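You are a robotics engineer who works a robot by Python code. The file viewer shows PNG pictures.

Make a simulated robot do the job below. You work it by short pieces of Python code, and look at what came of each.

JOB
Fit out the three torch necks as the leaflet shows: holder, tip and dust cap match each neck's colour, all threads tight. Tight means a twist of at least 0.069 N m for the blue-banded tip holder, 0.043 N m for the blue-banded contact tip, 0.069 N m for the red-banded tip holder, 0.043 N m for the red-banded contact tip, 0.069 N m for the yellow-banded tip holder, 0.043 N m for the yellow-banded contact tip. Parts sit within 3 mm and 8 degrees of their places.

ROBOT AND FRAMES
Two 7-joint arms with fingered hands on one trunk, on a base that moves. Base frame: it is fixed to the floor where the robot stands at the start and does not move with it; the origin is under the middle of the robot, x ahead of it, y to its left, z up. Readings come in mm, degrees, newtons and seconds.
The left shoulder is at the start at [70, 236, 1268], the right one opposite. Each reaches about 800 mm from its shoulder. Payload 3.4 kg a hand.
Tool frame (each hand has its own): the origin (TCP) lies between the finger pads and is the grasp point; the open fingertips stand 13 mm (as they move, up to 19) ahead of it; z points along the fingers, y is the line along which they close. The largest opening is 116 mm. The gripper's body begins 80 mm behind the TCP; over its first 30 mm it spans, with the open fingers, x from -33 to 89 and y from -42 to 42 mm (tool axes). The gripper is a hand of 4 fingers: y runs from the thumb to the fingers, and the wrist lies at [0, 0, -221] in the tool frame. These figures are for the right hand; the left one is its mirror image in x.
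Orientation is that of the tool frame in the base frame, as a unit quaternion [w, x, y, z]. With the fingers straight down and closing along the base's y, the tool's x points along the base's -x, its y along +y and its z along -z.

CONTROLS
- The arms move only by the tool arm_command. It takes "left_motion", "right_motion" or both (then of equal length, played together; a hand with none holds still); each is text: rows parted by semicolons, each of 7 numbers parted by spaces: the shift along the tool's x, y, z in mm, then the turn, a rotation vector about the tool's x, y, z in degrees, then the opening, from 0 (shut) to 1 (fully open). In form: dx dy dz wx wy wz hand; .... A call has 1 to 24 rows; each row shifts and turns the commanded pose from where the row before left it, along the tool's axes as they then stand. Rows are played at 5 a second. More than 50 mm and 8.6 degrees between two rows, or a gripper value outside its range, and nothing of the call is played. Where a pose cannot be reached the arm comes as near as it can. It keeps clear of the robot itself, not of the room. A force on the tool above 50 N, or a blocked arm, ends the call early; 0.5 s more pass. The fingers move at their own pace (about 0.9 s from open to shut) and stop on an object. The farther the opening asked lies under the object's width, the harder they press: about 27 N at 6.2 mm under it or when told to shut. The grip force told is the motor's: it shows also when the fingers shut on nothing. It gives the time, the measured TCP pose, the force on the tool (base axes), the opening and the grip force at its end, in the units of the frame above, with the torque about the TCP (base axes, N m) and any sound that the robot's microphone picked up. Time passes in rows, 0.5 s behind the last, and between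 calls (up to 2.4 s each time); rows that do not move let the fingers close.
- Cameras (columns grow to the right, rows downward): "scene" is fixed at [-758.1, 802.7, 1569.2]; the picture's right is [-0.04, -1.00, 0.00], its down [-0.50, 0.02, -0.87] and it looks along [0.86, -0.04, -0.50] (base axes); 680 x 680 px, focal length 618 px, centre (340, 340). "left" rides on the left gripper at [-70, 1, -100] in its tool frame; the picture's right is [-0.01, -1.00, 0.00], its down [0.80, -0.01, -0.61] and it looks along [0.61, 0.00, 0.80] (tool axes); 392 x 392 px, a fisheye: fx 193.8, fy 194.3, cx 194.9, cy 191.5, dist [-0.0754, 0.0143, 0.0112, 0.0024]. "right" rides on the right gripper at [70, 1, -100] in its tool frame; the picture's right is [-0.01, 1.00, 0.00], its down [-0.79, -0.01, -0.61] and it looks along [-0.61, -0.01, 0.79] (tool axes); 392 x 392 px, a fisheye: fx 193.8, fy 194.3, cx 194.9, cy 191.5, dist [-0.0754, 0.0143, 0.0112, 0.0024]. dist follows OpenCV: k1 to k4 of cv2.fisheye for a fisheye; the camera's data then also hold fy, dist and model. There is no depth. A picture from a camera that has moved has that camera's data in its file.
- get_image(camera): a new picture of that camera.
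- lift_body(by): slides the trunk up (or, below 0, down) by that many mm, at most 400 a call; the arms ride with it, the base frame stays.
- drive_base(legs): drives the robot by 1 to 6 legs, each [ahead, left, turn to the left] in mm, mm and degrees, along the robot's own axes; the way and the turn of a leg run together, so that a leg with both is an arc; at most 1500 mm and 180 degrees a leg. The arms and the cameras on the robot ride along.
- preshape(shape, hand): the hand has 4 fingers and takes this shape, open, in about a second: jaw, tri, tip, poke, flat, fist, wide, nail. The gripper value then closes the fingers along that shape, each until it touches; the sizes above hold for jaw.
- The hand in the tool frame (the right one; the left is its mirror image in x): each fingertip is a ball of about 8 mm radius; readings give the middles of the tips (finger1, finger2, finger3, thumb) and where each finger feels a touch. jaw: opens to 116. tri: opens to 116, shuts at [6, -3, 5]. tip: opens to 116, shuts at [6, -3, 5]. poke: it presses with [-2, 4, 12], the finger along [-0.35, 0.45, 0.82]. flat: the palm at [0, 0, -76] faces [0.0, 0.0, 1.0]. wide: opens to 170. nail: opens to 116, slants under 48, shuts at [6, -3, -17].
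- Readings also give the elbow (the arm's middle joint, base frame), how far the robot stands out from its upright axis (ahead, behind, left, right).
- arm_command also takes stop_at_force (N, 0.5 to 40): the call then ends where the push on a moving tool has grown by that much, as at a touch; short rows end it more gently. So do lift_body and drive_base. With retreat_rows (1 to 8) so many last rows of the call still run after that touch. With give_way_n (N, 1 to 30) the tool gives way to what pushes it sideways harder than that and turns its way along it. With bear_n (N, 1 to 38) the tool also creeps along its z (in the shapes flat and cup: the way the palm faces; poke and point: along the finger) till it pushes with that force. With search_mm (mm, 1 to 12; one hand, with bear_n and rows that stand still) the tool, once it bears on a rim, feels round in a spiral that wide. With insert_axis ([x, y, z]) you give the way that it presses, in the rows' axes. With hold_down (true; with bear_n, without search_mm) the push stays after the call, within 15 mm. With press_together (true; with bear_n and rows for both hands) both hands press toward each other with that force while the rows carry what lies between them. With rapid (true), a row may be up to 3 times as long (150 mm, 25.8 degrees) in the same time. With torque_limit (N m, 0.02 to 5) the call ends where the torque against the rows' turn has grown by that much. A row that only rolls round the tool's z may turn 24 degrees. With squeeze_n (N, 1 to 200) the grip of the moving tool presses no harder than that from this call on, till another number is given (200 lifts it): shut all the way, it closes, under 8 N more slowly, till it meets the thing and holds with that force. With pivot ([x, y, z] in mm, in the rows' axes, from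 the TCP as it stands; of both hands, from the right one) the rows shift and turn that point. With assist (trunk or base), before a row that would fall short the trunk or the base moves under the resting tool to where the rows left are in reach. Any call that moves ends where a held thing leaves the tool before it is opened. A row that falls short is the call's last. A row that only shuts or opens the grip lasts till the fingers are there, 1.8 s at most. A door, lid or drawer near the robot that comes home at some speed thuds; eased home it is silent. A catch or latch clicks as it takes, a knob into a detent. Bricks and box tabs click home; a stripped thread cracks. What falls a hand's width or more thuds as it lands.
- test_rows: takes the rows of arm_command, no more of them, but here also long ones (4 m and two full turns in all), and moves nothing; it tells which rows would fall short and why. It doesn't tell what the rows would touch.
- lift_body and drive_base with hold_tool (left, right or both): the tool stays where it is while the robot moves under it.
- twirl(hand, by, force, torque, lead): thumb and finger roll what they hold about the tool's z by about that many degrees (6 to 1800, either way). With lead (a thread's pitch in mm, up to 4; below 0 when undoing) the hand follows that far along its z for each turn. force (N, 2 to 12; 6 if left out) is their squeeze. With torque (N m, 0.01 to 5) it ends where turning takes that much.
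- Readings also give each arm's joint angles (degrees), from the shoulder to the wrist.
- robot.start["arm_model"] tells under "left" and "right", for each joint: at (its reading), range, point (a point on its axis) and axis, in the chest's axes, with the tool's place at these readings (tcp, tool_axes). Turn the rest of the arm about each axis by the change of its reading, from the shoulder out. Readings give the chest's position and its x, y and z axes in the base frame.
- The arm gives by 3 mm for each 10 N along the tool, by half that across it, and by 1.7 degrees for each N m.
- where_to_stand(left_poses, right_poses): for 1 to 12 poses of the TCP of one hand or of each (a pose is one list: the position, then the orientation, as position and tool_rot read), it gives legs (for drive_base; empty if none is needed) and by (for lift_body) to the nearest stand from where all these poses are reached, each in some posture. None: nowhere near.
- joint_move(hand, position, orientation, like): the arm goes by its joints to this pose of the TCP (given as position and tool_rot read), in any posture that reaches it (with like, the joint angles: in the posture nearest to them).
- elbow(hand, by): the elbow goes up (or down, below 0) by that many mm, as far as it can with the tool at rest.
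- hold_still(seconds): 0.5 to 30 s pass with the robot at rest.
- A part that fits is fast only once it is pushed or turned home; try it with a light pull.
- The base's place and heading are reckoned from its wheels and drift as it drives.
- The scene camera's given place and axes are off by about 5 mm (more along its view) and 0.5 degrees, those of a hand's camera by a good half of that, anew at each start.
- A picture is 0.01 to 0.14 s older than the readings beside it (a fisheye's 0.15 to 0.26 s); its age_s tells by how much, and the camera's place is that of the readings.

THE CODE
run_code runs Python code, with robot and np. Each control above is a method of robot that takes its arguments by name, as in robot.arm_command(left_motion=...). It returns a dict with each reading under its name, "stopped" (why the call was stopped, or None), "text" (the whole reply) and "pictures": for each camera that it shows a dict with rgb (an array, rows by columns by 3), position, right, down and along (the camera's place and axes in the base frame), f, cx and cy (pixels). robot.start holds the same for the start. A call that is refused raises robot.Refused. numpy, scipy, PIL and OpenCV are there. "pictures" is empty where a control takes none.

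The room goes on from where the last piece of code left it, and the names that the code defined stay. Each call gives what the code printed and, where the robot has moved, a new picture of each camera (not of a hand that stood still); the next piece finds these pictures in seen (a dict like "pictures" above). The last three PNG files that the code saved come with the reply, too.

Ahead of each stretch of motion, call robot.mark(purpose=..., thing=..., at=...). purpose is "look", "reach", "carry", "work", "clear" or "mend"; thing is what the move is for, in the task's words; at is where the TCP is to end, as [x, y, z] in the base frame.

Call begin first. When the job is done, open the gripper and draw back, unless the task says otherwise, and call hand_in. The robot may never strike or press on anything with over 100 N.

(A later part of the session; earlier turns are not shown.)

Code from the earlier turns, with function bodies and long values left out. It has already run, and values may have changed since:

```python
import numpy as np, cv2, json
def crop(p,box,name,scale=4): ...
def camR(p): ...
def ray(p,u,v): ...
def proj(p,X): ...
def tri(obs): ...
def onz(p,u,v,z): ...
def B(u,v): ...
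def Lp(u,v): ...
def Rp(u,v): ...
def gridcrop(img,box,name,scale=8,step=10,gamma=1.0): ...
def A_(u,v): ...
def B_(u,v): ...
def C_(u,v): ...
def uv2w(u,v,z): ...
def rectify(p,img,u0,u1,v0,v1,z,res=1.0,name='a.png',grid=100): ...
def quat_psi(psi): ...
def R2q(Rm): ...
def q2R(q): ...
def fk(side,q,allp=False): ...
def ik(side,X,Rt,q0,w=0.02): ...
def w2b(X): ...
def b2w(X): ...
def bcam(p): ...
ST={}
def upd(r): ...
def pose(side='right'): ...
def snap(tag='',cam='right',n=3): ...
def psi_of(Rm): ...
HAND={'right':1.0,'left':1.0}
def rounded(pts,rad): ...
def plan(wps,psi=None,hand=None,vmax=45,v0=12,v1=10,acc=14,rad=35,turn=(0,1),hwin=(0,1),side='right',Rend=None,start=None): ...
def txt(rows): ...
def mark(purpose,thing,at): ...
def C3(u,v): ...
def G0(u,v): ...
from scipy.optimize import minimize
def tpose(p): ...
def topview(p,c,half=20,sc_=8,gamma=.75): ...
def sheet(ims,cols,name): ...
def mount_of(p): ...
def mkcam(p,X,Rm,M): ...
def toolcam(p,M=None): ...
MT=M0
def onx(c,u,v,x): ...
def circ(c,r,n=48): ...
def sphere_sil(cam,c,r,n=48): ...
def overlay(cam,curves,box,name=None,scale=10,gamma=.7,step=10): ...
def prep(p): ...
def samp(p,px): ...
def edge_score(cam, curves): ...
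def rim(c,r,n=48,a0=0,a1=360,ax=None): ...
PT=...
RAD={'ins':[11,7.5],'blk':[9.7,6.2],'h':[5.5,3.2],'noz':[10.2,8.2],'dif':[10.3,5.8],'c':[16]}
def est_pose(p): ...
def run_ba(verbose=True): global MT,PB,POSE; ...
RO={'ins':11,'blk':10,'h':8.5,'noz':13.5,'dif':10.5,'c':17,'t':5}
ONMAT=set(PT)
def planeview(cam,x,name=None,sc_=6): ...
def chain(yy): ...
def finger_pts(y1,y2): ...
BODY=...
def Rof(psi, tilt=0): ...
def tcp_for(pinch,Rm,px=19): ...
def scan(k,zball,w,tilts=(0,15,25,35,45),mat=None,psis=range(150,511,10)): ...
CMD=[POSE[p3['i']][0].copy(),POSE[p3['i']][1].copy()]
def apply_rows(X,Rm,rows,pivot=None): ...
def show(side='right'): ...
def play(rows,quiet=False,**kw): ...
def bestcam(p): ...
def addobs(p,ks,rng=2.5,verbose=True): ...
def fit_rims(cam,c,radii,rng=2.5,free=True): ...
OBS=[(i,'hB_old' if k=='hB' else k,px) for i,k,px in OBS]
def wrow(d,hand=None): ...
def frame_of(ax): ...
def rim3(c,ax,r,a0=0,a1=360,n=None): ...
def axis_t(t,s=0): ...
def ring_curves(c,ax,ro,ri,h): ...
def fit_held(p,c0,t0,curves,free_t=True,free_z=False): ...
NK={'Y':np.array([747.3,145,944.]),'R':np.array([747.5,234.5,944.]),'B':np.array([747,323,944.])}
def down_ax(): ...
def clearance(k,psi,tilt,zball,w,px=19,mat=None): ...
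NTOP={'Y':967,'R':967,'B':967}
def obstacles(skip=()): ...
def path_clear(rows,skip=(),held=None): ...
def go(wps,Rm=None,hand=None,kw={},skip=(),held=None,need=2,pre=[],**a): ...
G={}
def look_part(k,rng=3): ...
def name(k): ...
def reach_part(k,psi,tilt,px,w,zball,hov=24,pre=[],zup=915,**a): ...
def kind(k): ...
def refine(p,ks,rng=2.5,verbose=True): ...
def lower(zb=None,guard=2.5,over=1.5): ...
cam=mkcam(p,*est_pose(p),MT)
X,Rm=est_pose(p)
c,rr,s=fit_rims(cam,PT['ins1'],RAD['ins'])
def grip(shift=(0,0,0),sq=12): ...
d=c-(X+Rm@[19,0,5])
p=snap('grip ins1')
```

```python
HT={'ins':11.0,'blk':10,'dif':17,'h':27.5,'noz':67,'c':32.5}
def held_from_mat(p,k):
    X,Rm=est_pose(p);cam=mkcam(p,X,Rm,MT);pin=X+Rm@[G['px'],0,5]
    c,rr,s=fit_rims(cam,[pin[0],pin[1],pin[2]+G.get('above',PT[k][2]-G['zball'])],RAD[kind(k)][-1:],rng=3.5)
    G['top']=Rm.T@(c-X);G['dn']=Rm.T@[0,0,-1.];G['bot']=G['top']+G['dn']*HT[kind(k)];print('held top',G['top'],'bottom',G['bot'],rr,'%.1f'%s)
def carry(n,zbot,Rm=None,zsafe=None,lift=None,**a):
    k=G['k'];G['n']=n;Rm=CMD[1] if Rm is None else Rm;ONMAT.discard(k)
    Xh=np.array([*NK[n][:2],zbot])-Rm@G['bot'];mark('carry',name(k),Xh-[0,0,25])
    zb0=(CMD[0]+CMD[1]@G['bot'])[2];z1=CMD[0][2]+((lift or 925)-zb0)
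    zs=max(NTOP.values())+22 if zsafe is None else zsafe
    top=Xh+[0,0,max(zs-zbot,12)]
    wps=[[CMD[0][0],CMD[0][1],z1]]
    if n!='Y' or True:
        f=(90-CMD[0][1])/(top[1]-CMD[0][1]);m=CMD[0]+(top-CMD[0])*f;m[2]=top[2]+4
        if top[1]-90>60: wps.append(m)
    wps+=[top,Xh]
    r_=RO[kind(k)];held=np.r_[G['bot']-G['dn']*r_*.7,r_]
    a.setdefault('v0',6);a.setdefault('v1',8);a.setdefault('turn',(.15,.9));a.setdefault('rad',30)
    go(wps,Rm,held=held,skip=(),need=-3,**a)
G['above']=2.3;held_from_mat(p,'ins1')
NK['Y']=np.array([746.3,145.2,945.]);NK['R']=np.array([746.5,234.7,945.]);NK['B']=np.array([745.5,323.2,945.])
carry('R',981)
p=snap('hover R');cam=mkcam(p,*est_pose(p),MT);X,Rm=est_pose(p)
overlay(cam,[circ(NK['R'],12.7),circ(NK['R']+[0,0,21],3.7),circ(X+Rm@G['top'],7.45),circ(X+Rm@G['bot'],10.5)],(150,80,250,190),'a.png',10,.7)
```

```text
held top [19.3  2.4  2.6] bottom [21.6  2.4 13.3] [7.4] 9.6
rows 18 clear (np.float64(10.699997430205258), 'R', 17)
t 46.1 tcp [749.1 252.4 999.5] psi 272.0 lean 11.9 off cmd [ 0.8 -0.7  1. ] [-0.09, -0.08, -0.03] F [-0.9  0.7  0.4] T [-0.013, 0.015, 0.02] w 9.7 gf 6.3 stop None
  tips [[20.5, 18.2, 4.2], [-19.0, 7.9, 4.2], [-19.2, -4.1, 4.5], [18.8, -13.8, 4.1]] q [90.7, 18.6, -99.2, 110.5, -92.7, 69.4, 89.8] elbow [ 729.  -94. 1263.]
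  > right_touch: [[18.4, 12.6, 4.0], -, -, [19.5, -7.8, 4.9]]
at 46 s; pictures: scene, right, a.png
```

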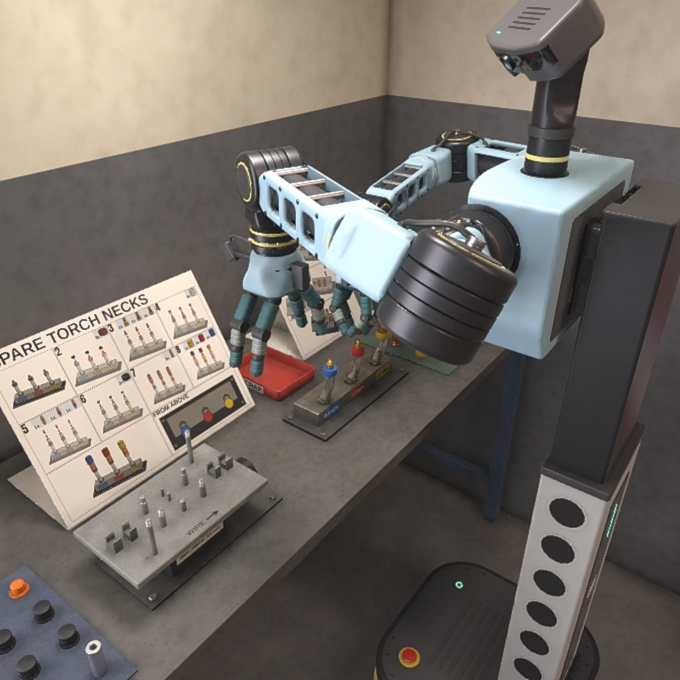

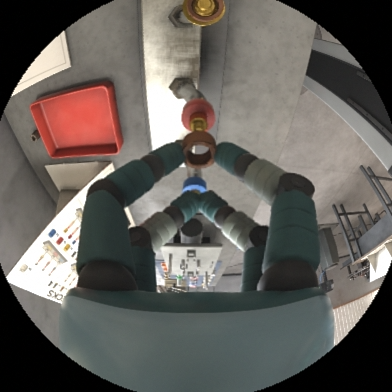

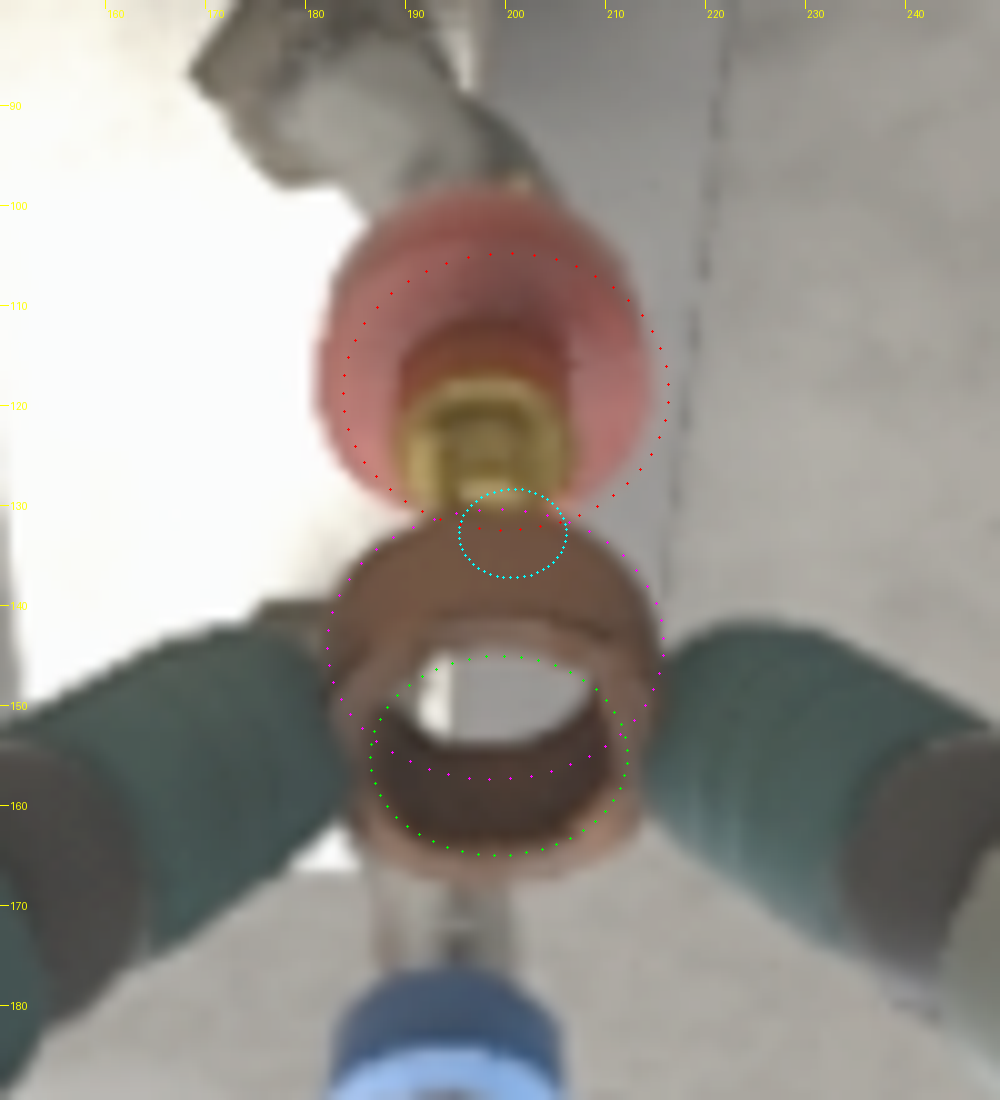

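```python
def rad_at(prof,h):
    out=np.zeros_like(h)
    for (h0,r0),(h1,r1) in zip(prof[:-1],prof[1:]):
        if h1>h0:
            m=(h>=h0)&(h<=h1);out=np.where(m,np.maximum(out,r0+(r1-r0)*(h-h0)/(h1-h0)),out)
    return out
def hidden(P,C,solids,spheres=None,eps=.15):
    d=C-P;d/=np.linalg.norm(d,axis=1)[:,None];t=np.arange(.6,90,.7);Q=P[:,None]+d[:,None]*t[None,:,None];hid=np.zeros(len(P),bool)
    for b,a,prof,ri in solids:
        h=(Q-b)@a;r=np.linalg.norm(Q-b-h[...,None]*a,axis=-1);hid|=((r<rad_at(prof,h)-eps)&(r>=ri)).any(1)
    if spheres is not None:
        for s_ in spheres:
            w=s_[:3]-P;tt=np.maximum((w*d).sum(1),0);hid|=np.linalg.norm(w-d*tt[:,None],axis=1)<s_[3]+.7
    return hid
def outline(solid,C,others=(),spheres=None,rims=None,step=.9,hmin=-1e9):
    b,a,prof,ri=solid;e=C-b-a*((C-b)@a);D=np.linalg.norm(e);e1=e/D;e2=np.cross(a,e1);Ps=[];Ns=[]
    rl=[(h,r) for i,(h,r) in enumerate(prof) if rims is None or i in rims]+([(prof[-1][0],ri)] if ri>0 else [])
    for h,r in rl:
        an=np.linspace(0,2*np.pi,max(12,int(2*np.pi*r/step)),endpoint=False);N=np.cos(an)[:,None]*e1+np.sin(an)[:,None]*e2
        Ps.append(b+a*h+r*N);Ns.append(N)
    for (h0,r0),(h1,r1) in zip(prof[:-1],prof[1:]):
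        if h1-h0<1.5: continue
        hs=np.arange(h0+.6,h1-.3,step);k=(r1-r0)/(h1-h0);rs=r0+k*(hs-h0);ca=(rs+k*((C-b)@a-hs))/D
        ok=np.abs(ca)<1;hs,rs,ca=hs[ok],rs[ok],ca[ok]
        for sg in(1,-1):
            N=ca[:,None]*e1+sg*np.sqrt(1-ca**2)[:,None]*e2;Ps.append(b+hs[:,None]*a+rs[:,None]*N);Ns.append(N)
    P=np.vstack(Ps);N=np.vstack(Ns);ok=~hidden(P,C,[solid],spheres)&((P-b)@a>=hmin)
    if len(others): ok&=~hidden(P,C,[(b_,a_,[(h,r+.6) for h,r in pr],0) for b_,a_,pr,_ in others])
    return P[ok],N[ok]
def finger_spheres(X,Rm):
    out=[]
    for t_ in ST['right_fingertips']:
        ch=chain(abs(t_[1]))
        for a_,b_ in zip(ch[:-1],ch[1:]):
            for f in np.linspace(0,1,6):
                y,z,r=a_+(b_-a_)*f;out.append(np.r_[X+Rm@[np.sign(t_[0])*19,np.sign(t_[1])*y,z],r])
    return np.array(out)
UP=np.array([0,0,1.])
def fit_shift(cam,PN,dirs,rng,step=.5):
    P,N=PN;dirs=np.array(dirs,float);f=lambda x:-edge_score(cam,[(P+x@dirs,N)])
    import itertools
    g=[np.arange(-r_,r_+.01,step) for r_ in rng];best=np.array(min(itertools.product(*g),key=lambda x:f(np.array(x))))
    r=minimize(f,best,method='Nelder-Mead',options=dict(xatol=.01,fatol=1e-4,initial_simplex=np.vstack([best,best+np.eye(len(best))*.3])))
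    return r.x@dirs,-r.fun
NECK=[(-13,12.7),(0,12.9),(0,6.6),(10.5,6.6),(10.5,4.8),(18,4.8),(21,3.6)]
PRO={'ins':([(0,10.5),(11,10.5)],7.45)}
def look_place(stack,box=(150,80,250,190),rngn=(3,3),rims=None,scale=10,fitpart=True,hmin=-1e9,rngp=(1.5,1.5)):
    k,n=G['k'],G['n'];p=snap('hover %s %s'%(k,n));X,Rm=est_pose(p);cam=mkcam(p,X,Rm,MT);prep(cam);C=cam['position']
    sp=finger_spheres(X,Rm);pr,ri=PRO[kind(k)]
    ex_=Rm[:,0]-UP*Rm[2,0];ex_/=np.linalg.norm(ex_);ey_=Rm[:,1]
    part=(X+Rm@G['bot'],-Rm@G['dn'],pr,ri);PN=outline(part,C,(),sp);s1=0
    if fitpart:
        d,s1=fit_shift(cam,PN,[ex_,ey_],rngp);G['bot']=G['bot']+Rm.T@d;G['top']=G['top']+Rm.T@d;part=(part[0]+d,)+part[1:];PN=(PN[0]+d,PN[1])
    nk=(NK[n].copy(),UP,stack,0)
    for it in range(2):
        QN=outline(nk,C,[part],sp,rims,hmin=hmin);d2,s2=fit_shift(cam,QN,[ex_,ey_],rngn if it==0 else(.5,.5));nk=(nk[0]+d2,)+nk[1:]
    G['err']=nk[0]-part[0];G['p']=p;G['nk']=nk[0];G['X']=X
    print('part bottom',part[0],'tool',G['bot'],'%.1f'%s1,'| neck',nk[0],'vs map',(nk[0]-NK[n])[:2],'%.1f'%s2,'| err',G['err'].round(2).tolist(),'tool xy',(G['err']@ex_).round(2),(G['err']@ey_).round(2))
    overlay(cam,[PN[0],QN[0]+d2],box,'a.png',scale,.7)
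    return p
p=look_place(NECK)
```

```text
part bottom [748.4 234.  981.3] tool [21.6  2.  13.3] 6.1 | neck [748.5 234.  945. ] vs map [ 2.  -0.7] 5.9 | err [0.14, 0.01, -36.26] tool xy -0.0 -0.13
at 46 s; pictures: a.png
```

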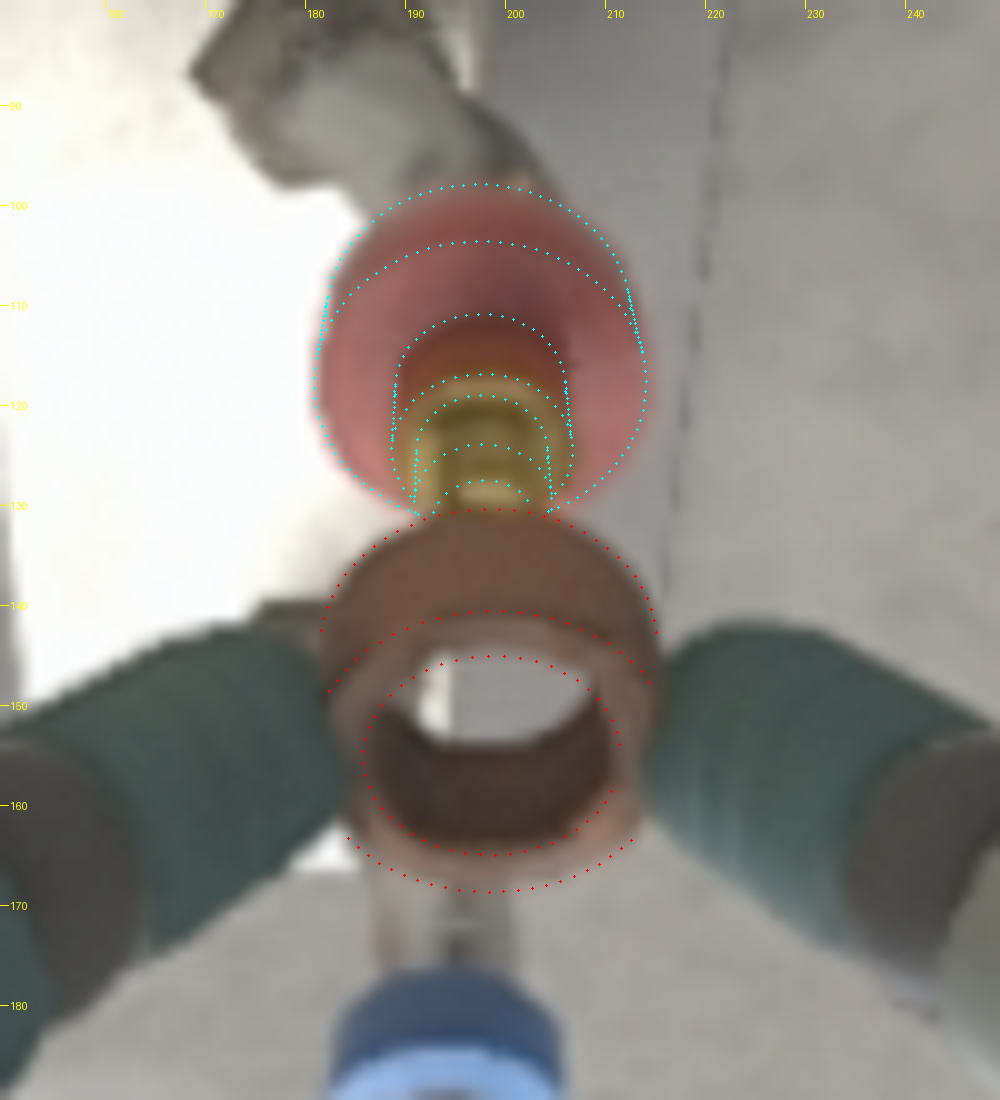

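```python
def descend(dz,lat=(0,0),guard=4,slow=8,step=5,**kw):
    n=max(1,int(np.ceil((dz-slow)/step)));st=[(dz-slow)/n]*n if dz>slow else []
    m=int(np.ceil(min(slow,dz)/2.5));st+=[min(slow,dz)/m]*m
    la=np.zeros(len(st));la[:2]=[.6,.4] if len(st)>1 else [1]
    r=play([wrow([lat[0]*a,lat[1]*a,-s]) for a,s in zip(la,st)],stop_at_force=guard,**kw)
    X,Rm=pose();print('part bottom now',X+Rm@G['bot']);return r
descend(39.5,G['err'][:2],guard=4)
p=snap('seat R');X,Rm=est_pose(p);cam=mkcam(p,X,Rm,MT);print(X+Rm@G['bot'])
overlay(cam,[outline((G['nk'],UP,NECK,0),cam['position'])[0]],(150,100,250,190),'a.png',10,.7)
```

```text
(cmd was [748.4 253.1 959. ] )
t 49.1 tcp [749.5 253.5 962.5] psi 272.0 lean 11.9 off cmd [0. 0. 0.] [-0.09, -0.08, -0.03] F [-0.2 -0.3  0.8] T [0.022, 0.005, -0.01] w 9.9 gf 9.5 stop stopped in row 11 (right hand): the force on the tool changed by as much as was asked; the commanded pose now lies on the row's line, as far along as the tool got
  tips [[19.2, 17.3, 4.2], [-18.9, 7.3, 3.6], [-19.2, -4.1, 4.5], [18.3, -14.0, 3.8]] q [87.2, 17.5, -102.4, 108.7, -97.1, 66.4, 90.0] elbow [ 729.  -91. 1246.]
  > right_touch: [[18.7, 12.3, 4.1], -, -, [17.6, -8.4, 4.2]]
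  > stopped in row 11 (right hand): the force on the tool changed by as much as was asked; the commanded pose now lies on the row's line, as far along as the tool got
part bottom now [748.1 235.1 945. ]
[748.2 235.4 944.9]
at 49 s; pictures: scene, right, a.png
```

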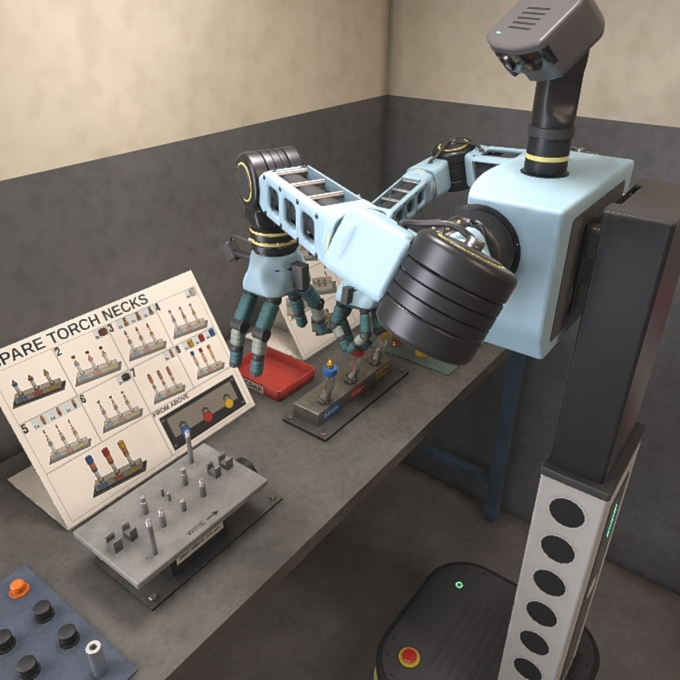

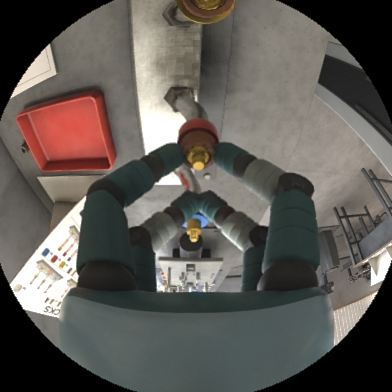

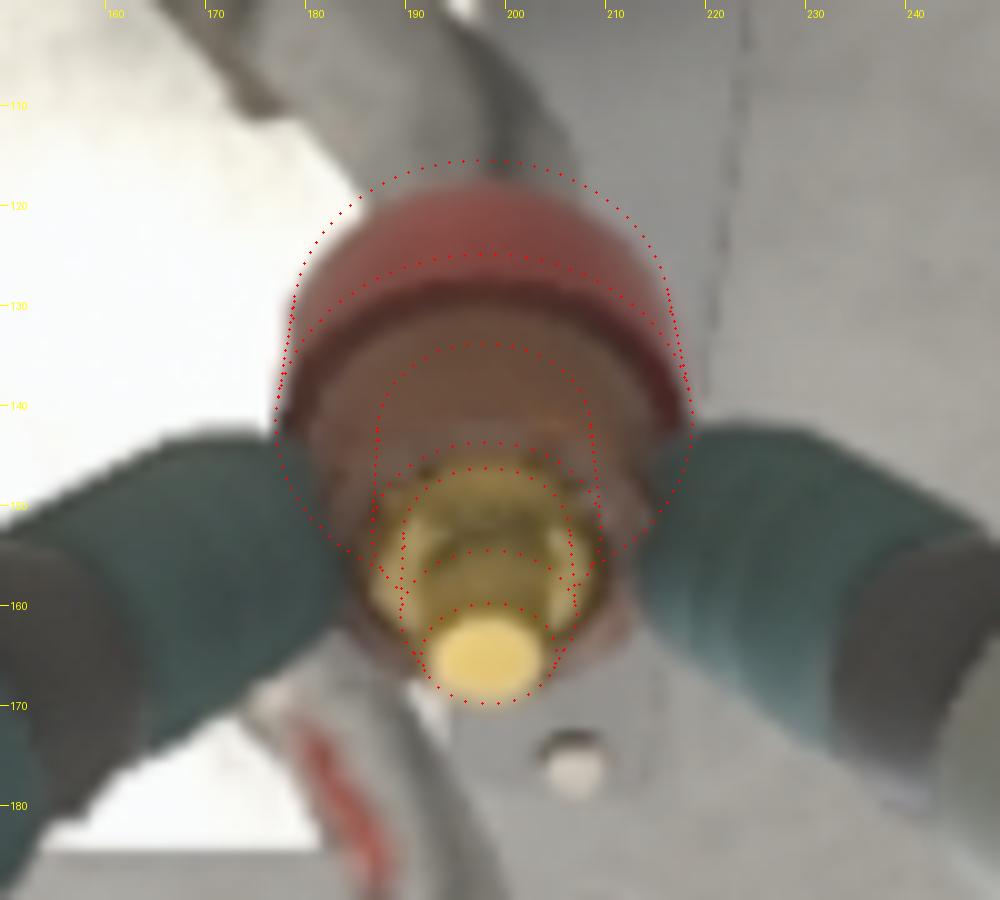

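```python
NK['R'][:2]=[748.0,234.8];NECK=[(-13,12.5),(0,12.7),(0,6.5),(10.5,6.5),(10.5,4.0),(19.5,4.0),(21,3.2)]
def release(w,up=(3,10,16)):
    mark('clear',name(G['k']),CMD[0]+[0,0,sum(up)])
    rows=[wrow([0,0,0],w/116)]
    play(rows,quiet=True)
    return [wrow([0,0,u_],w/116) for u_ in up]
pre=release(29);show()
p=reach_part('ins2',321,-10,-19,28,834,hov=26,pre=pre,v0=25,zup=925)
```

```text
t 50.2 tcp [749.5 253.  961.4] psi 271.8 lean 11.9 off cmd [ 0.  -0.5 -1.1] [-0.05, -0.17, -0.19] F [0.6 0.5 0.1] T [0.023, 0.019, -0.03] w 29.9 gf 0.1 stop None
  tips [[18.8, 24.0, 4.9], [-19.5, 22.3, 5.6], [-18.8, -22.4, 5.6], [18.0, -23.4, 4.1]] q [87.1, 17.7, -102.5, 108.9, -97.2, 66.3, 89.9] elbow [ 731.  -93. 1243.]
  > right_mean force: [0.16, -0.21, 0.5]
rows 20 clear (np.float64(-0.8168289944265545), 'R', 0)
Traceback (most recent call last):
  File "code45", line 9, in <module>
    p=reach_part('ins2',321,-10,-19,28,834,hov=26,pre=pre,v0=25,zup=925)
  File "code38", line 54, in reach_part
    go([Xg+[0,0,max(zup-zball,hov+25)],Xg+[0,0,hov]],Rg,hand=w/116,skip=(k,),pre=pre,**a)
    ~~^^^^^^^^^^^^^^^^^^^^^^^^^^^^^^^^^^^^^^^^^^^^^^^^^^^^^^^^^^^^^^^^^^^^^^^^^^^^^^^^^^^
  File "code38", line 33, in go
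    if c[0]<need: raise RuntimeError('clearance')
                  ^^^^^^^^^^^^^^^^^^^^^^^^^^^^^^^
RuntimeError: clearance
at 50 s; pictures: scene, right
```

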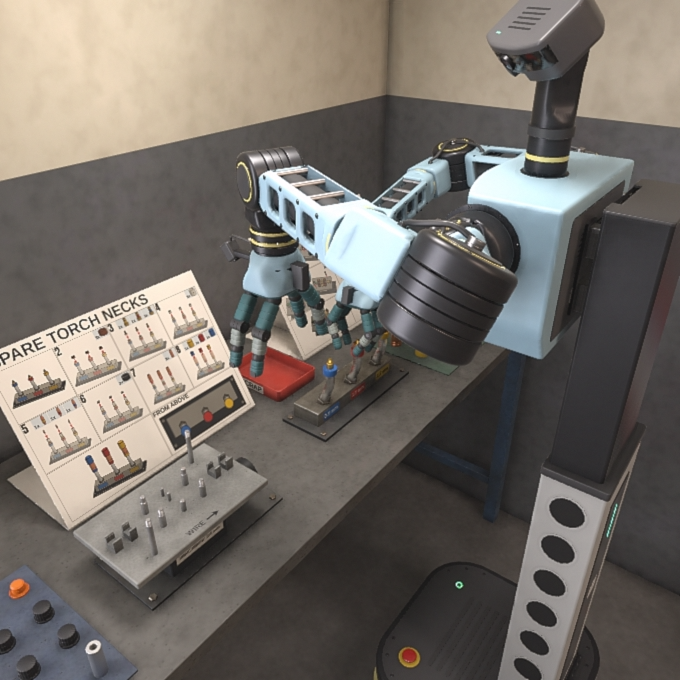

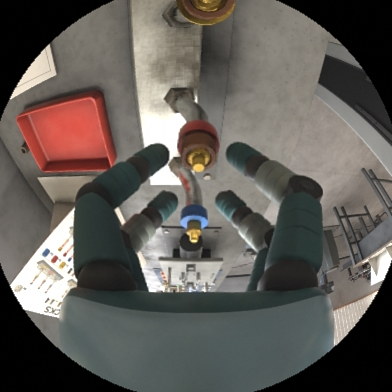

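```python
def path_clear(rows,skip=(),held=None,first=0):
    X,Rm=CMD[0].copy(),CMD[1].copy();best=(999,'',0);h=HAND['right'];ob=obstacles(skip)
    for i,r_ in enumerate(rows):
        for f in((.33,.67,1) if i>=first else ()):
            Xi,Ri=apply_rows(X,Rm,[np.array(r_)*f]);y=max((h+(r_[6]-h)*f)*58+8,8)
            yy=(y,y) if held is None else ((held[3]+5,6) if G['px']>0 else (6,held[3]+5))
            F=np.vstack([finger_pts(*yy),BODY]+([] if held is None else [held]));W=Xi+F[:,:3]@Ri.T
            for j,u,v,ro,zt in ob:
                best=min(best,((np.hypot(np.maximum(np.hypot(W[:,0]-u,W[:,1]-v)-ro,0),np.maximum(W[:,2]-zt,0))-F[:,3]).min(),j,i))
            best=min(best,((W[:,1]+462-F[:,3]).min(),'wall',i))
        X,Rm=apply_rows(X,Rm,[r_]);h=r_[6]
    return best
def go(wps,Rm=None,hand=None,kw={},skip=(),held=None,need=2,first=0,**a):
    rows=plan(wps,Rend=Rm,hand=hand,start=tuple(CMD),**a)
    if len(rows)>5 and not kw.get('stop_at_force'):
        tr=robot.test_rows(right_motion=txt(rows))['text']
        if not tr.startswith('every row is in reach'): print(tr);raise RuntimeError('reach')
        c=path_clear(rows,skip,held,first);print('rows',len(rows),'clear %.1f'%c[0],c[1:])
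        if c[0]<need: raise RuntimeError('clearance')
    return play(rows,**kw)
def release(w):
    mark('clear',name(G['k']),CMD[0]+[0,0,40]);play([wrow([0,0,0],w/116)],quiet=True)
def reach_part(k,psi,tilt,px,w,zball,hov=24,zup=915,**a):
    Rg=Rof(psi,tilt);G.clear();G.update(k=k,px=px,w=w,zball=zball,Rg=Rg,psi=psi,tilt=tilt)
    Xg=tcp_for([*PT[k][:2],zball],Rg,px);mark('reach',name(k),Xg)
    a.setdefault('turn',(.12,.9));a.setdefault('v0',8);a.setdefault('hwin',(.15,.6));a.setdefault('first',2);a.setdefault('rad',25)
    top=Xg+[0,0,max(zup-zball,hov+25)];wps=[]
    if CMD[0][1]>60:
        zs=max(NTOP.values())+42;s_=np.array([CMD[0][0],CMD[0][1],max(zs,CMD[0][2]+30)]);wps.append(s_)
        if s_[1]-100>60: m=s_+(top-s_)*(100-s_[1])/(top[1]-s_[1]);m[2]=s_[2];wps.append(m)
    go(wps+[top,Xg+[0,0,hov]],Rg,hand=w/116,skip=(k,),**a)
    return look_part(k)
p=reach_part('ins2',321,-10,-19,28,834,hov=26,zup=925)
```

```text
rows 19 clear 11.6 ('hR', 18)
t 55.3 tcp [ 820.  -364.7  870. ] psi 321.0 lean -10.1 off cmd [-2.9 -1.1  1.8] [-0.17, -0.05, 0.02] F [-0.8  0.2 -0.4] T [0.019, -0.023, 0.01] w 29.8 gf 0.0 stop None
  tips [[19.0, 21.9, 4.8], [-18.9, 23.6, 4.9], [-19.3, -22.5, 4.7], [18.0, -23.4, 4.1]] q [81.0, 80.3, -112.9, 79.3, -93.1, 50.6, -48.8] elbow [ 529. -301. 1243.]
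ins2 seen [ 809.6 -353.5  835.7] vs map [ 0.6 -1.1] radii [10.4  7.4] score 7.3 pinch [ 806.3 -352.4  861.6]
at 55 s; pictures: scene, right, a.png
```

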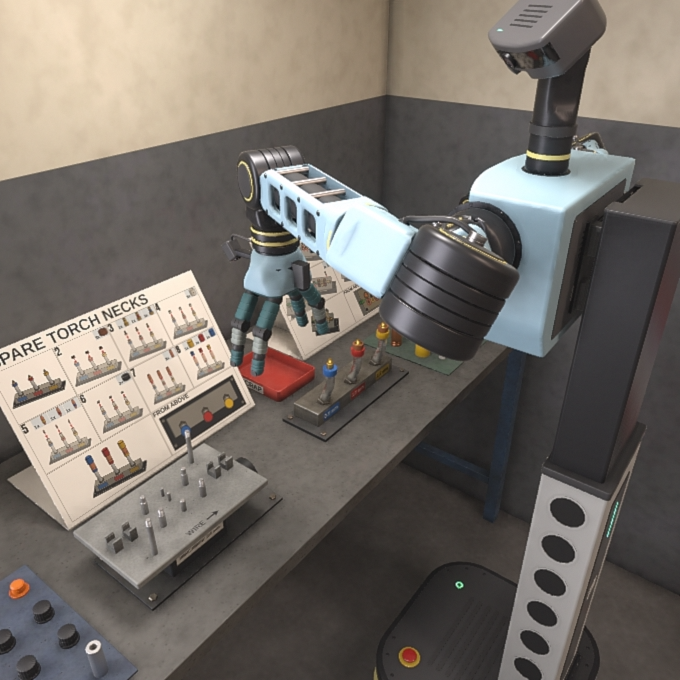

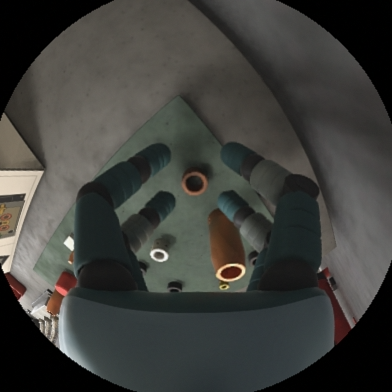

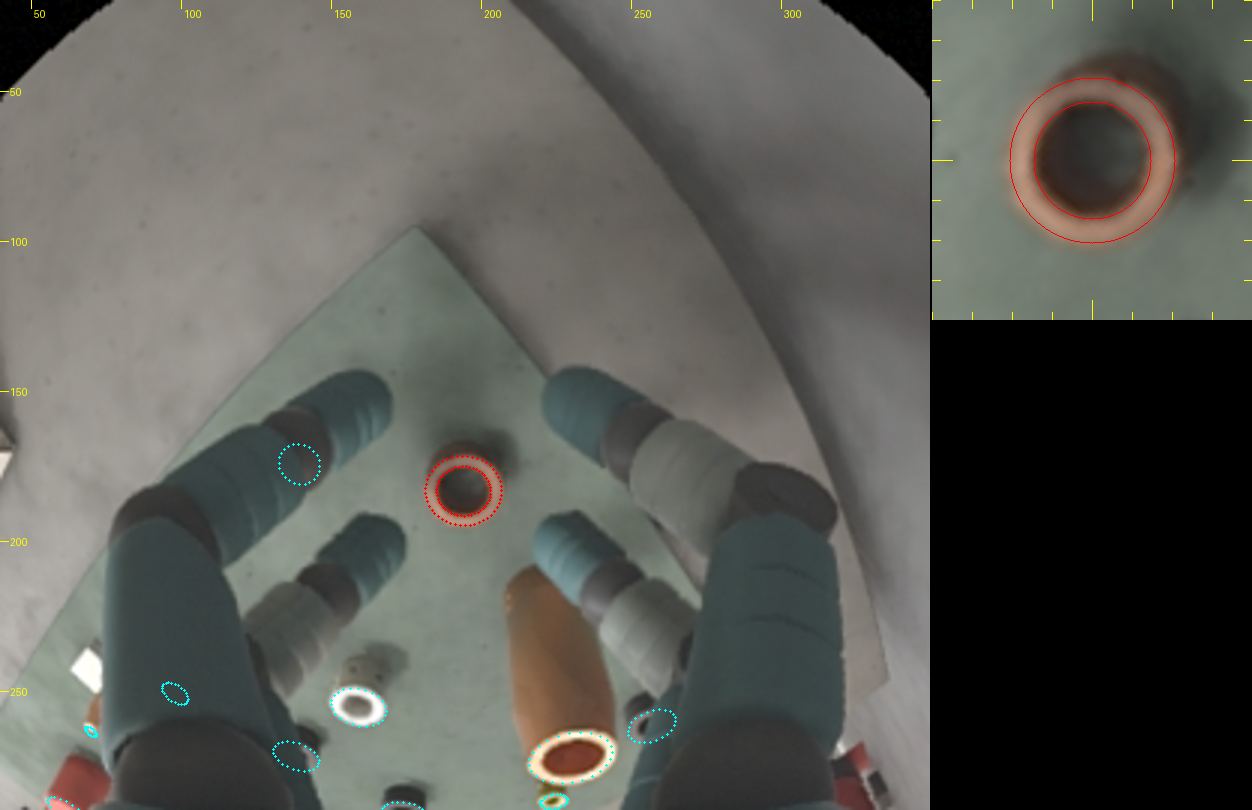

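```python
refine(p,['ins2','noz1','dif1'])
def sync(p): CMD[0]=(POSE[p['i']][0] if p['i'] in POSE else est_pose(p)[0]*.7+CMD[0]*.3).copy()
sync(p)
lower(833.8,over=0.3)
def check_grasp(tag=''):
    k=G['k'];p=snap('at '+k);X,Rm=est_pose(p);cam=mkcam(p,X,Rm,MT);pin=X+Rm@[G['px'],0,5]
    c,rr,s=fit_rims(cam,PT[k],RAD[kind(k)]);G['d']=c-pin;print('part top',c,rr,'%.1f'%s,'pinch',pin,'d',G['d'],'in tool',Rm.T@(c-X))
    pc=proj(cam,pin).astype(int)
    overlay(cam,[circ(c,r_) for r_ in rr]+[np.vstack([sphere_sil(cam,X+Rm@np.array(t_),8) for t_ in ST['right_fingertips']])],(pc[0]-65,pc[1]-55,pc[0]+65,pc[1]+55),'a.png',7)
    return p
p=check_grasp()
```

```text
ins2 [ 809.6 -353.5  835.7] [ 0.6 -1.1  0. ] [10.35, 7.35] 7.3
noz1 [ 758.9 -345.9  891.9] [-0.2 -0.6  0. ] [10.7, 7.69] 11.9
dif1 [ 773.1 -275.7  841.7] [ 0.8 -0.1  0. ] [9.58, 5.53] 11.4
resid {'ins2': [-0.12, 0.12], 'noz1': [-0.06, -0.04], 'dif1': [0.22, -0.07]} pose shift [-0.3  0.5 -0.4] mount [ 69.9   0.3 -98. ]
move [  3.2  -0.8 -27.7]
  (cmd was [ 823.1 -364.   841.8] )
t 57.4 tcp [ 825.1 -364.9  841.8] psi 321.0 lean -10.1 off cmd [0. 0. 0.] [-0.17, -0.05, 0.02] F [ 0.1 -0.8 -0.1] T [0.019, -0.023, -0.01] w 29.5 gf 0.0 stop stopped in row 6 (right hand): the force on the tool changed by as much as was asked; the commanded pose now lies on the row's line, as far along as the tool got
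  tips [[19.0, 21.9, 4.8], [-18.3, 21.6, 4.3], [-19.1, -22.8, 5.0], [18.0, -23.4, 4.1]] q [76.9, 75.9, -113.5, 73.8, -90.2, 46.3, -50.1] elbow [ 547. -293. 1235.]
  > stopped in row 6 (right hand): the force on the tool changed by as much as was asked; the commanded pose now lies on the row's line, as far along as the tool got
part top [ 808.7 -353.3  835.1] [10.4  7.4] 7.7 pinch [ 810.6 -353.1  834.1] d [-1.9 -0.2  1. ] in tool [-20.2   1.4   3.7]
at 57 s; pictures: scene, right, a.png
```

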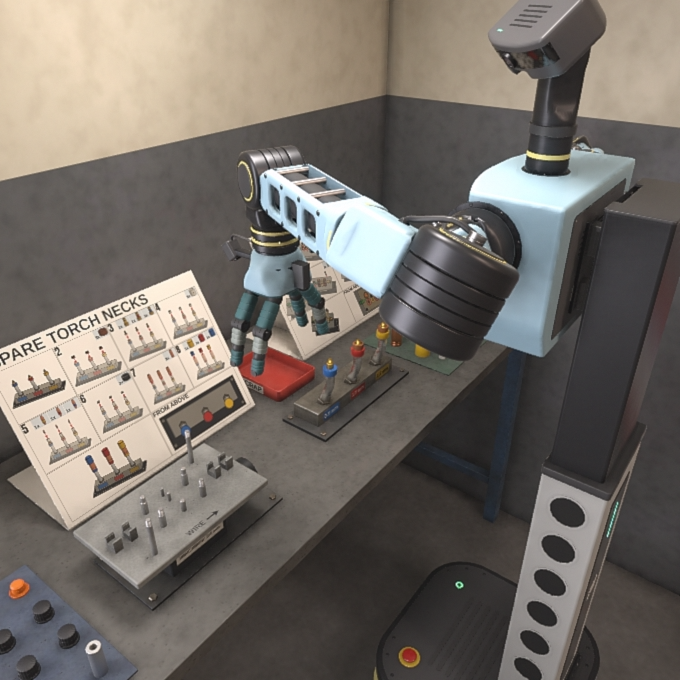

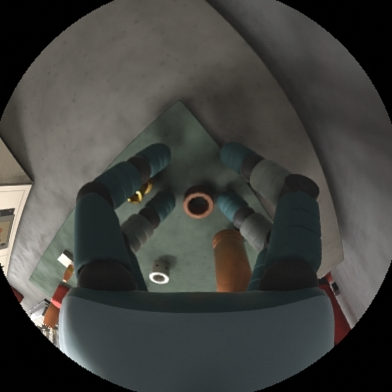

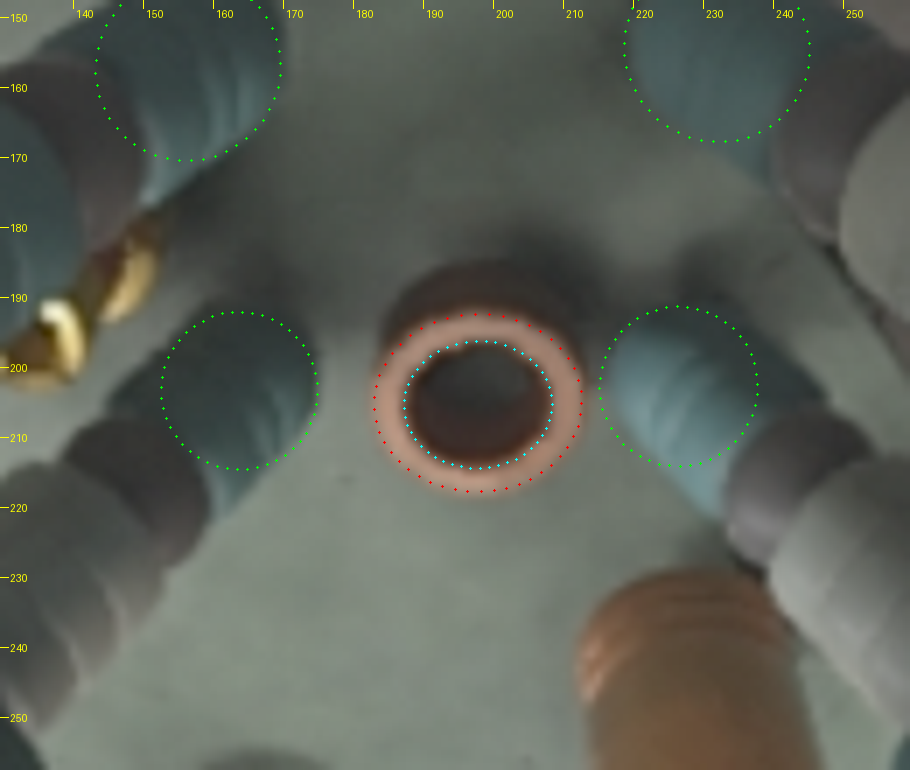

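```python
def grip(shift=(0,0,0),sq=13,n=3):
    rows=([wrow(shift)] if np.linalg.norm(shift)>.05 else [])+[wrow([0,0,0],0)]*n
    play(rows,squeeze_n=sq)
    p=snap('grip '+G['k']);X,Rm=est_pose(p);pc=proj(mkcam(p,X,Rm,MT),X+Rm@[G['px'],0,5]).astype(int)
    crop(p,(pc[0]-70,pc[1]-70,pc[0]+70,pc[1]+60),'a.png',6);return p
p=grip([G['d'][0]*.7,G['d'][1]*.7,.2])
G['above']=1.5;held_from_mat(p,'ins2')
```

```text
t 59.7 tcp [ 824.1 -365.6  842.4] psi 321.0 lean -10.0 off cmd [ 0.4 -0.5  0.4] [-0.0, -0.04, 0.03] F [-0.2  0.1  0.4] T [-0.02, 0.009, 0.02] w 3.8 gf 12.5 stop None
  tips [[18.6, 5.0, 4.9], [-18.7, 16.1, 4.1], [-19.4, -14.9, 3.9], [18.6, -6.3, 4.0]] q [76.9, 76.1, -113.5, 74.0, -90.2, 46.2, -50.1] elbow [ 548. -292. 1235.]
  > right_mean force: [0.09, 0.08, 0.25]
  > right_touch: [-, [-21.6, 10.9, 3.2], [-19.6, -9.8, 4.5], -]
held top [-19.9   0.6   3.3] bottom [-21.8   0.6  14.2] [7.4] 8.7
at 60 s; pictures: scene, right, a.png
```

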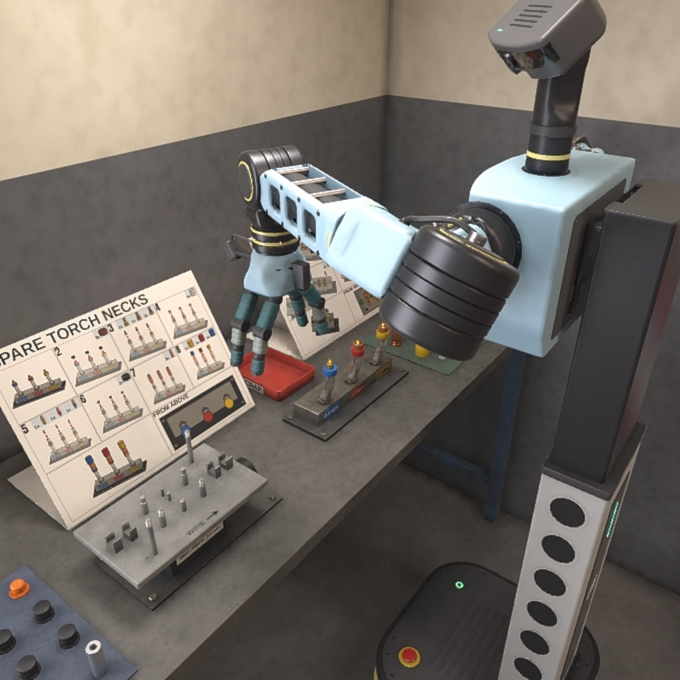

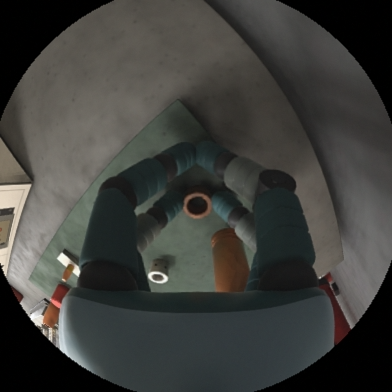

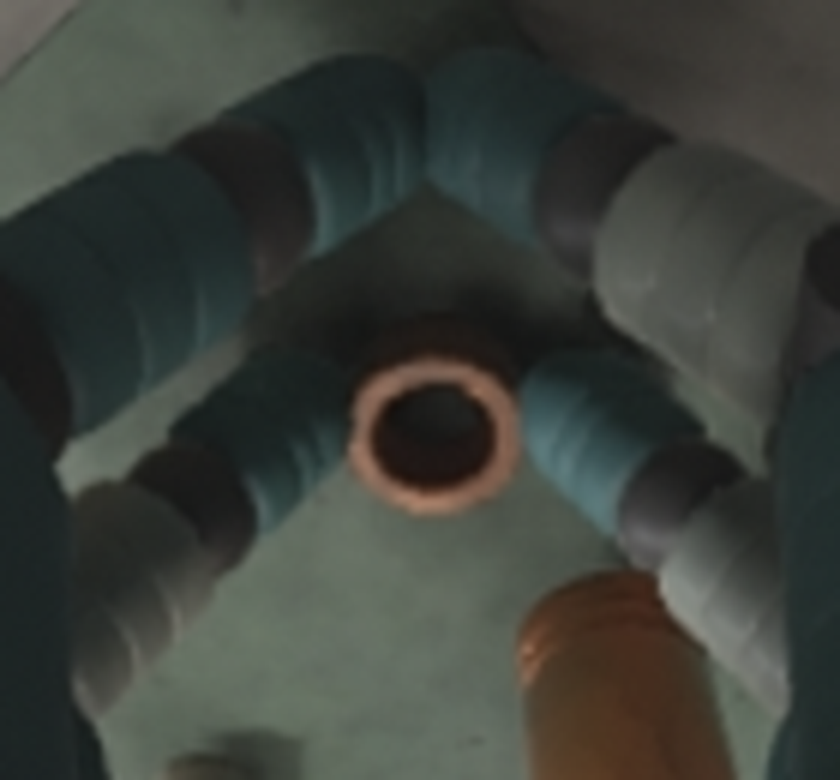

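```python
NK['B'][:2]=[747.5,323.5]
carry('B',981,lift=935)
p=look_place(NECK,box=(150,140,250,230))
```

```text
rows 21 clear 8.4 ('hR', 0)
t 65.2 tcp [763.9 311.4 998.9] psi 321.0 lean -10.1 off cmd [ 1.2 -0.6  0.2] [-0.17, -0.05, 0.02] F [ 0.6  0.4 -0.6] T [-0.02, 0.009, -0.02] w 4.0 gf 13.1 stop None
  tips [[18.6, 5.0, 4.9], [-19.8, 15.7, 2.5], [-18.6, -14.7, 3.1], [18.6, -6.3, 4.0]] q [87.3, -8.1, -96.8, 86.8, -99.7, 90.6, 44.3] elbow [ 729.   32. 1252.]
  > right_touch: [-, [-20.6, 9.8, 2.0], [-19.6, -10.6, 3.3], -]
part bottom [746.5 325.5 981.5] tool [-24.7   0.1  13.6] 6.9 | neck [750. 325. 945.] vs map [2.5 1.5] 5.8 | err [3.47, -0.53, -36.55] tool xy 3.03 -1.86
at 65 s; pictures: scene, right, a.png
```

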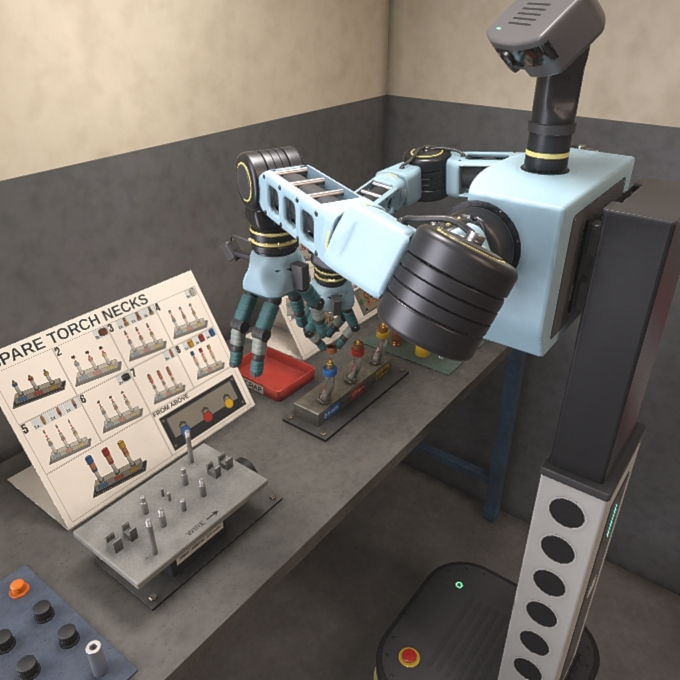

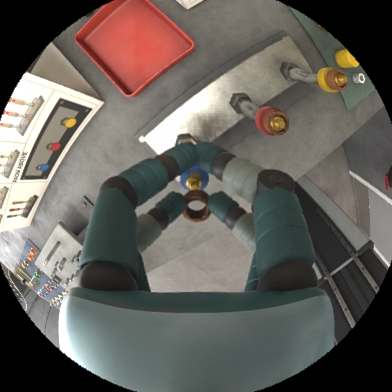

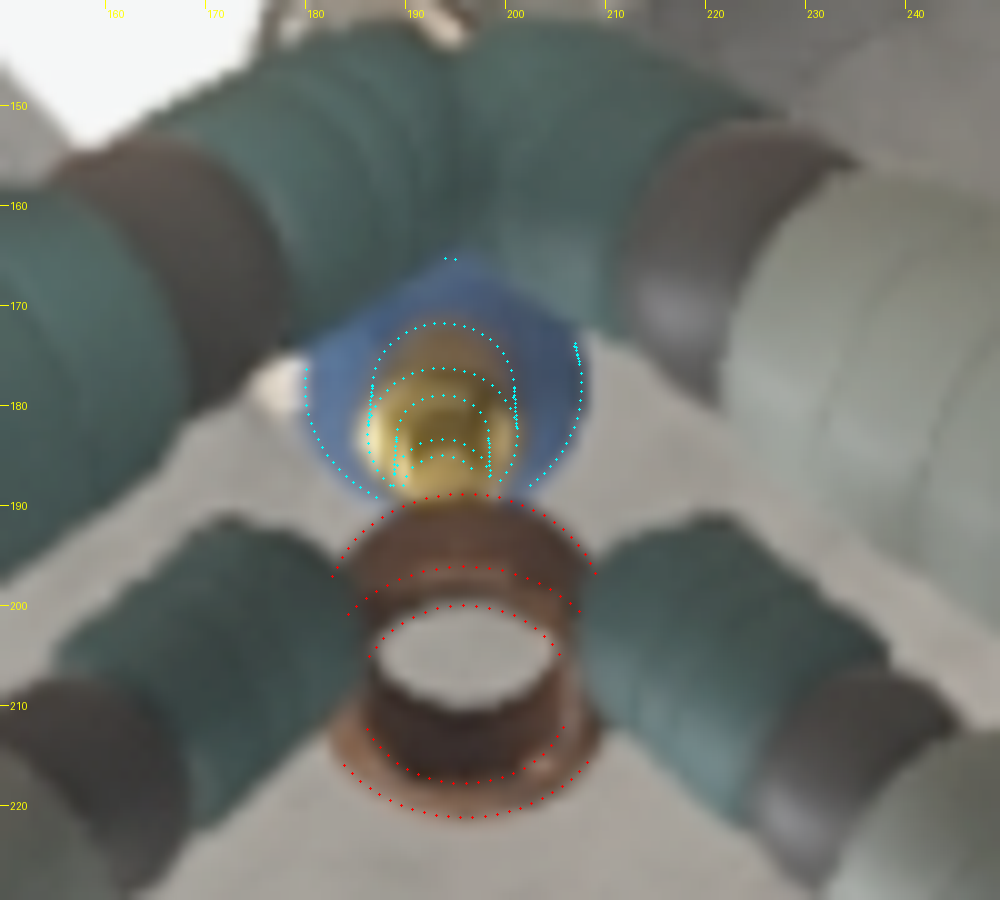

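```python
ray_t=G['bot']-MT[0];G['bot']=G['bot']+ray_t*(-1.2/ray_t[2]);G['top']=G['bot']-G['dn']*11
X,Rm=est_pose(p);err=G['nk']-(X+Rm@G['bot']);print(err);sync(p)
descend(-err[2]-15,err[:2],guard=3,slow=5)
NK['B'][:2]=[749,324.5]
p=look_place(NECK,box=(150,140,250,230),rngp=(1,1))
```

```text
[  2.9  -0.  -37.9]
t 66.8 tcp [764.7 311.2 974.5] psi 321.0 lean -10.1 off cmd [-1.5 -0.7 -1.7] [-0.17, -0.05, 0.02] F [-0.7 -0.2 -0.3] T [-0.046, 0.04, -0.01] w 4.0 gf 12.8 stop None
  tips [[18.6, 5.0, 4.9], [-19.8, 15.7, 2.5], [-18.6, -14.7, 3.1], [18.6, -6.3, 4.0]] q [85.2, -8.6, -99.1, 85.3, -101.5, 88.3, 44.0] elbow [ 726.   33. 1242.]
  > right_touch: [-, [-20.1, 10.6, 3.4], [-19.7, -10.1, 2.9], -]
part bottom now [748.2 324.4 958.1]
part bottom [748.3 326.6 958.5] tool [-23.8   0.   12.4] 5.8 | neck [750.7 326.4 945. ] vs map [1.7 1.9] 6.3 | err [2.33, -0.28, -13.5] tool xy 1.98 -1.28
at 67 s; pictures: scene, right, a.png
```

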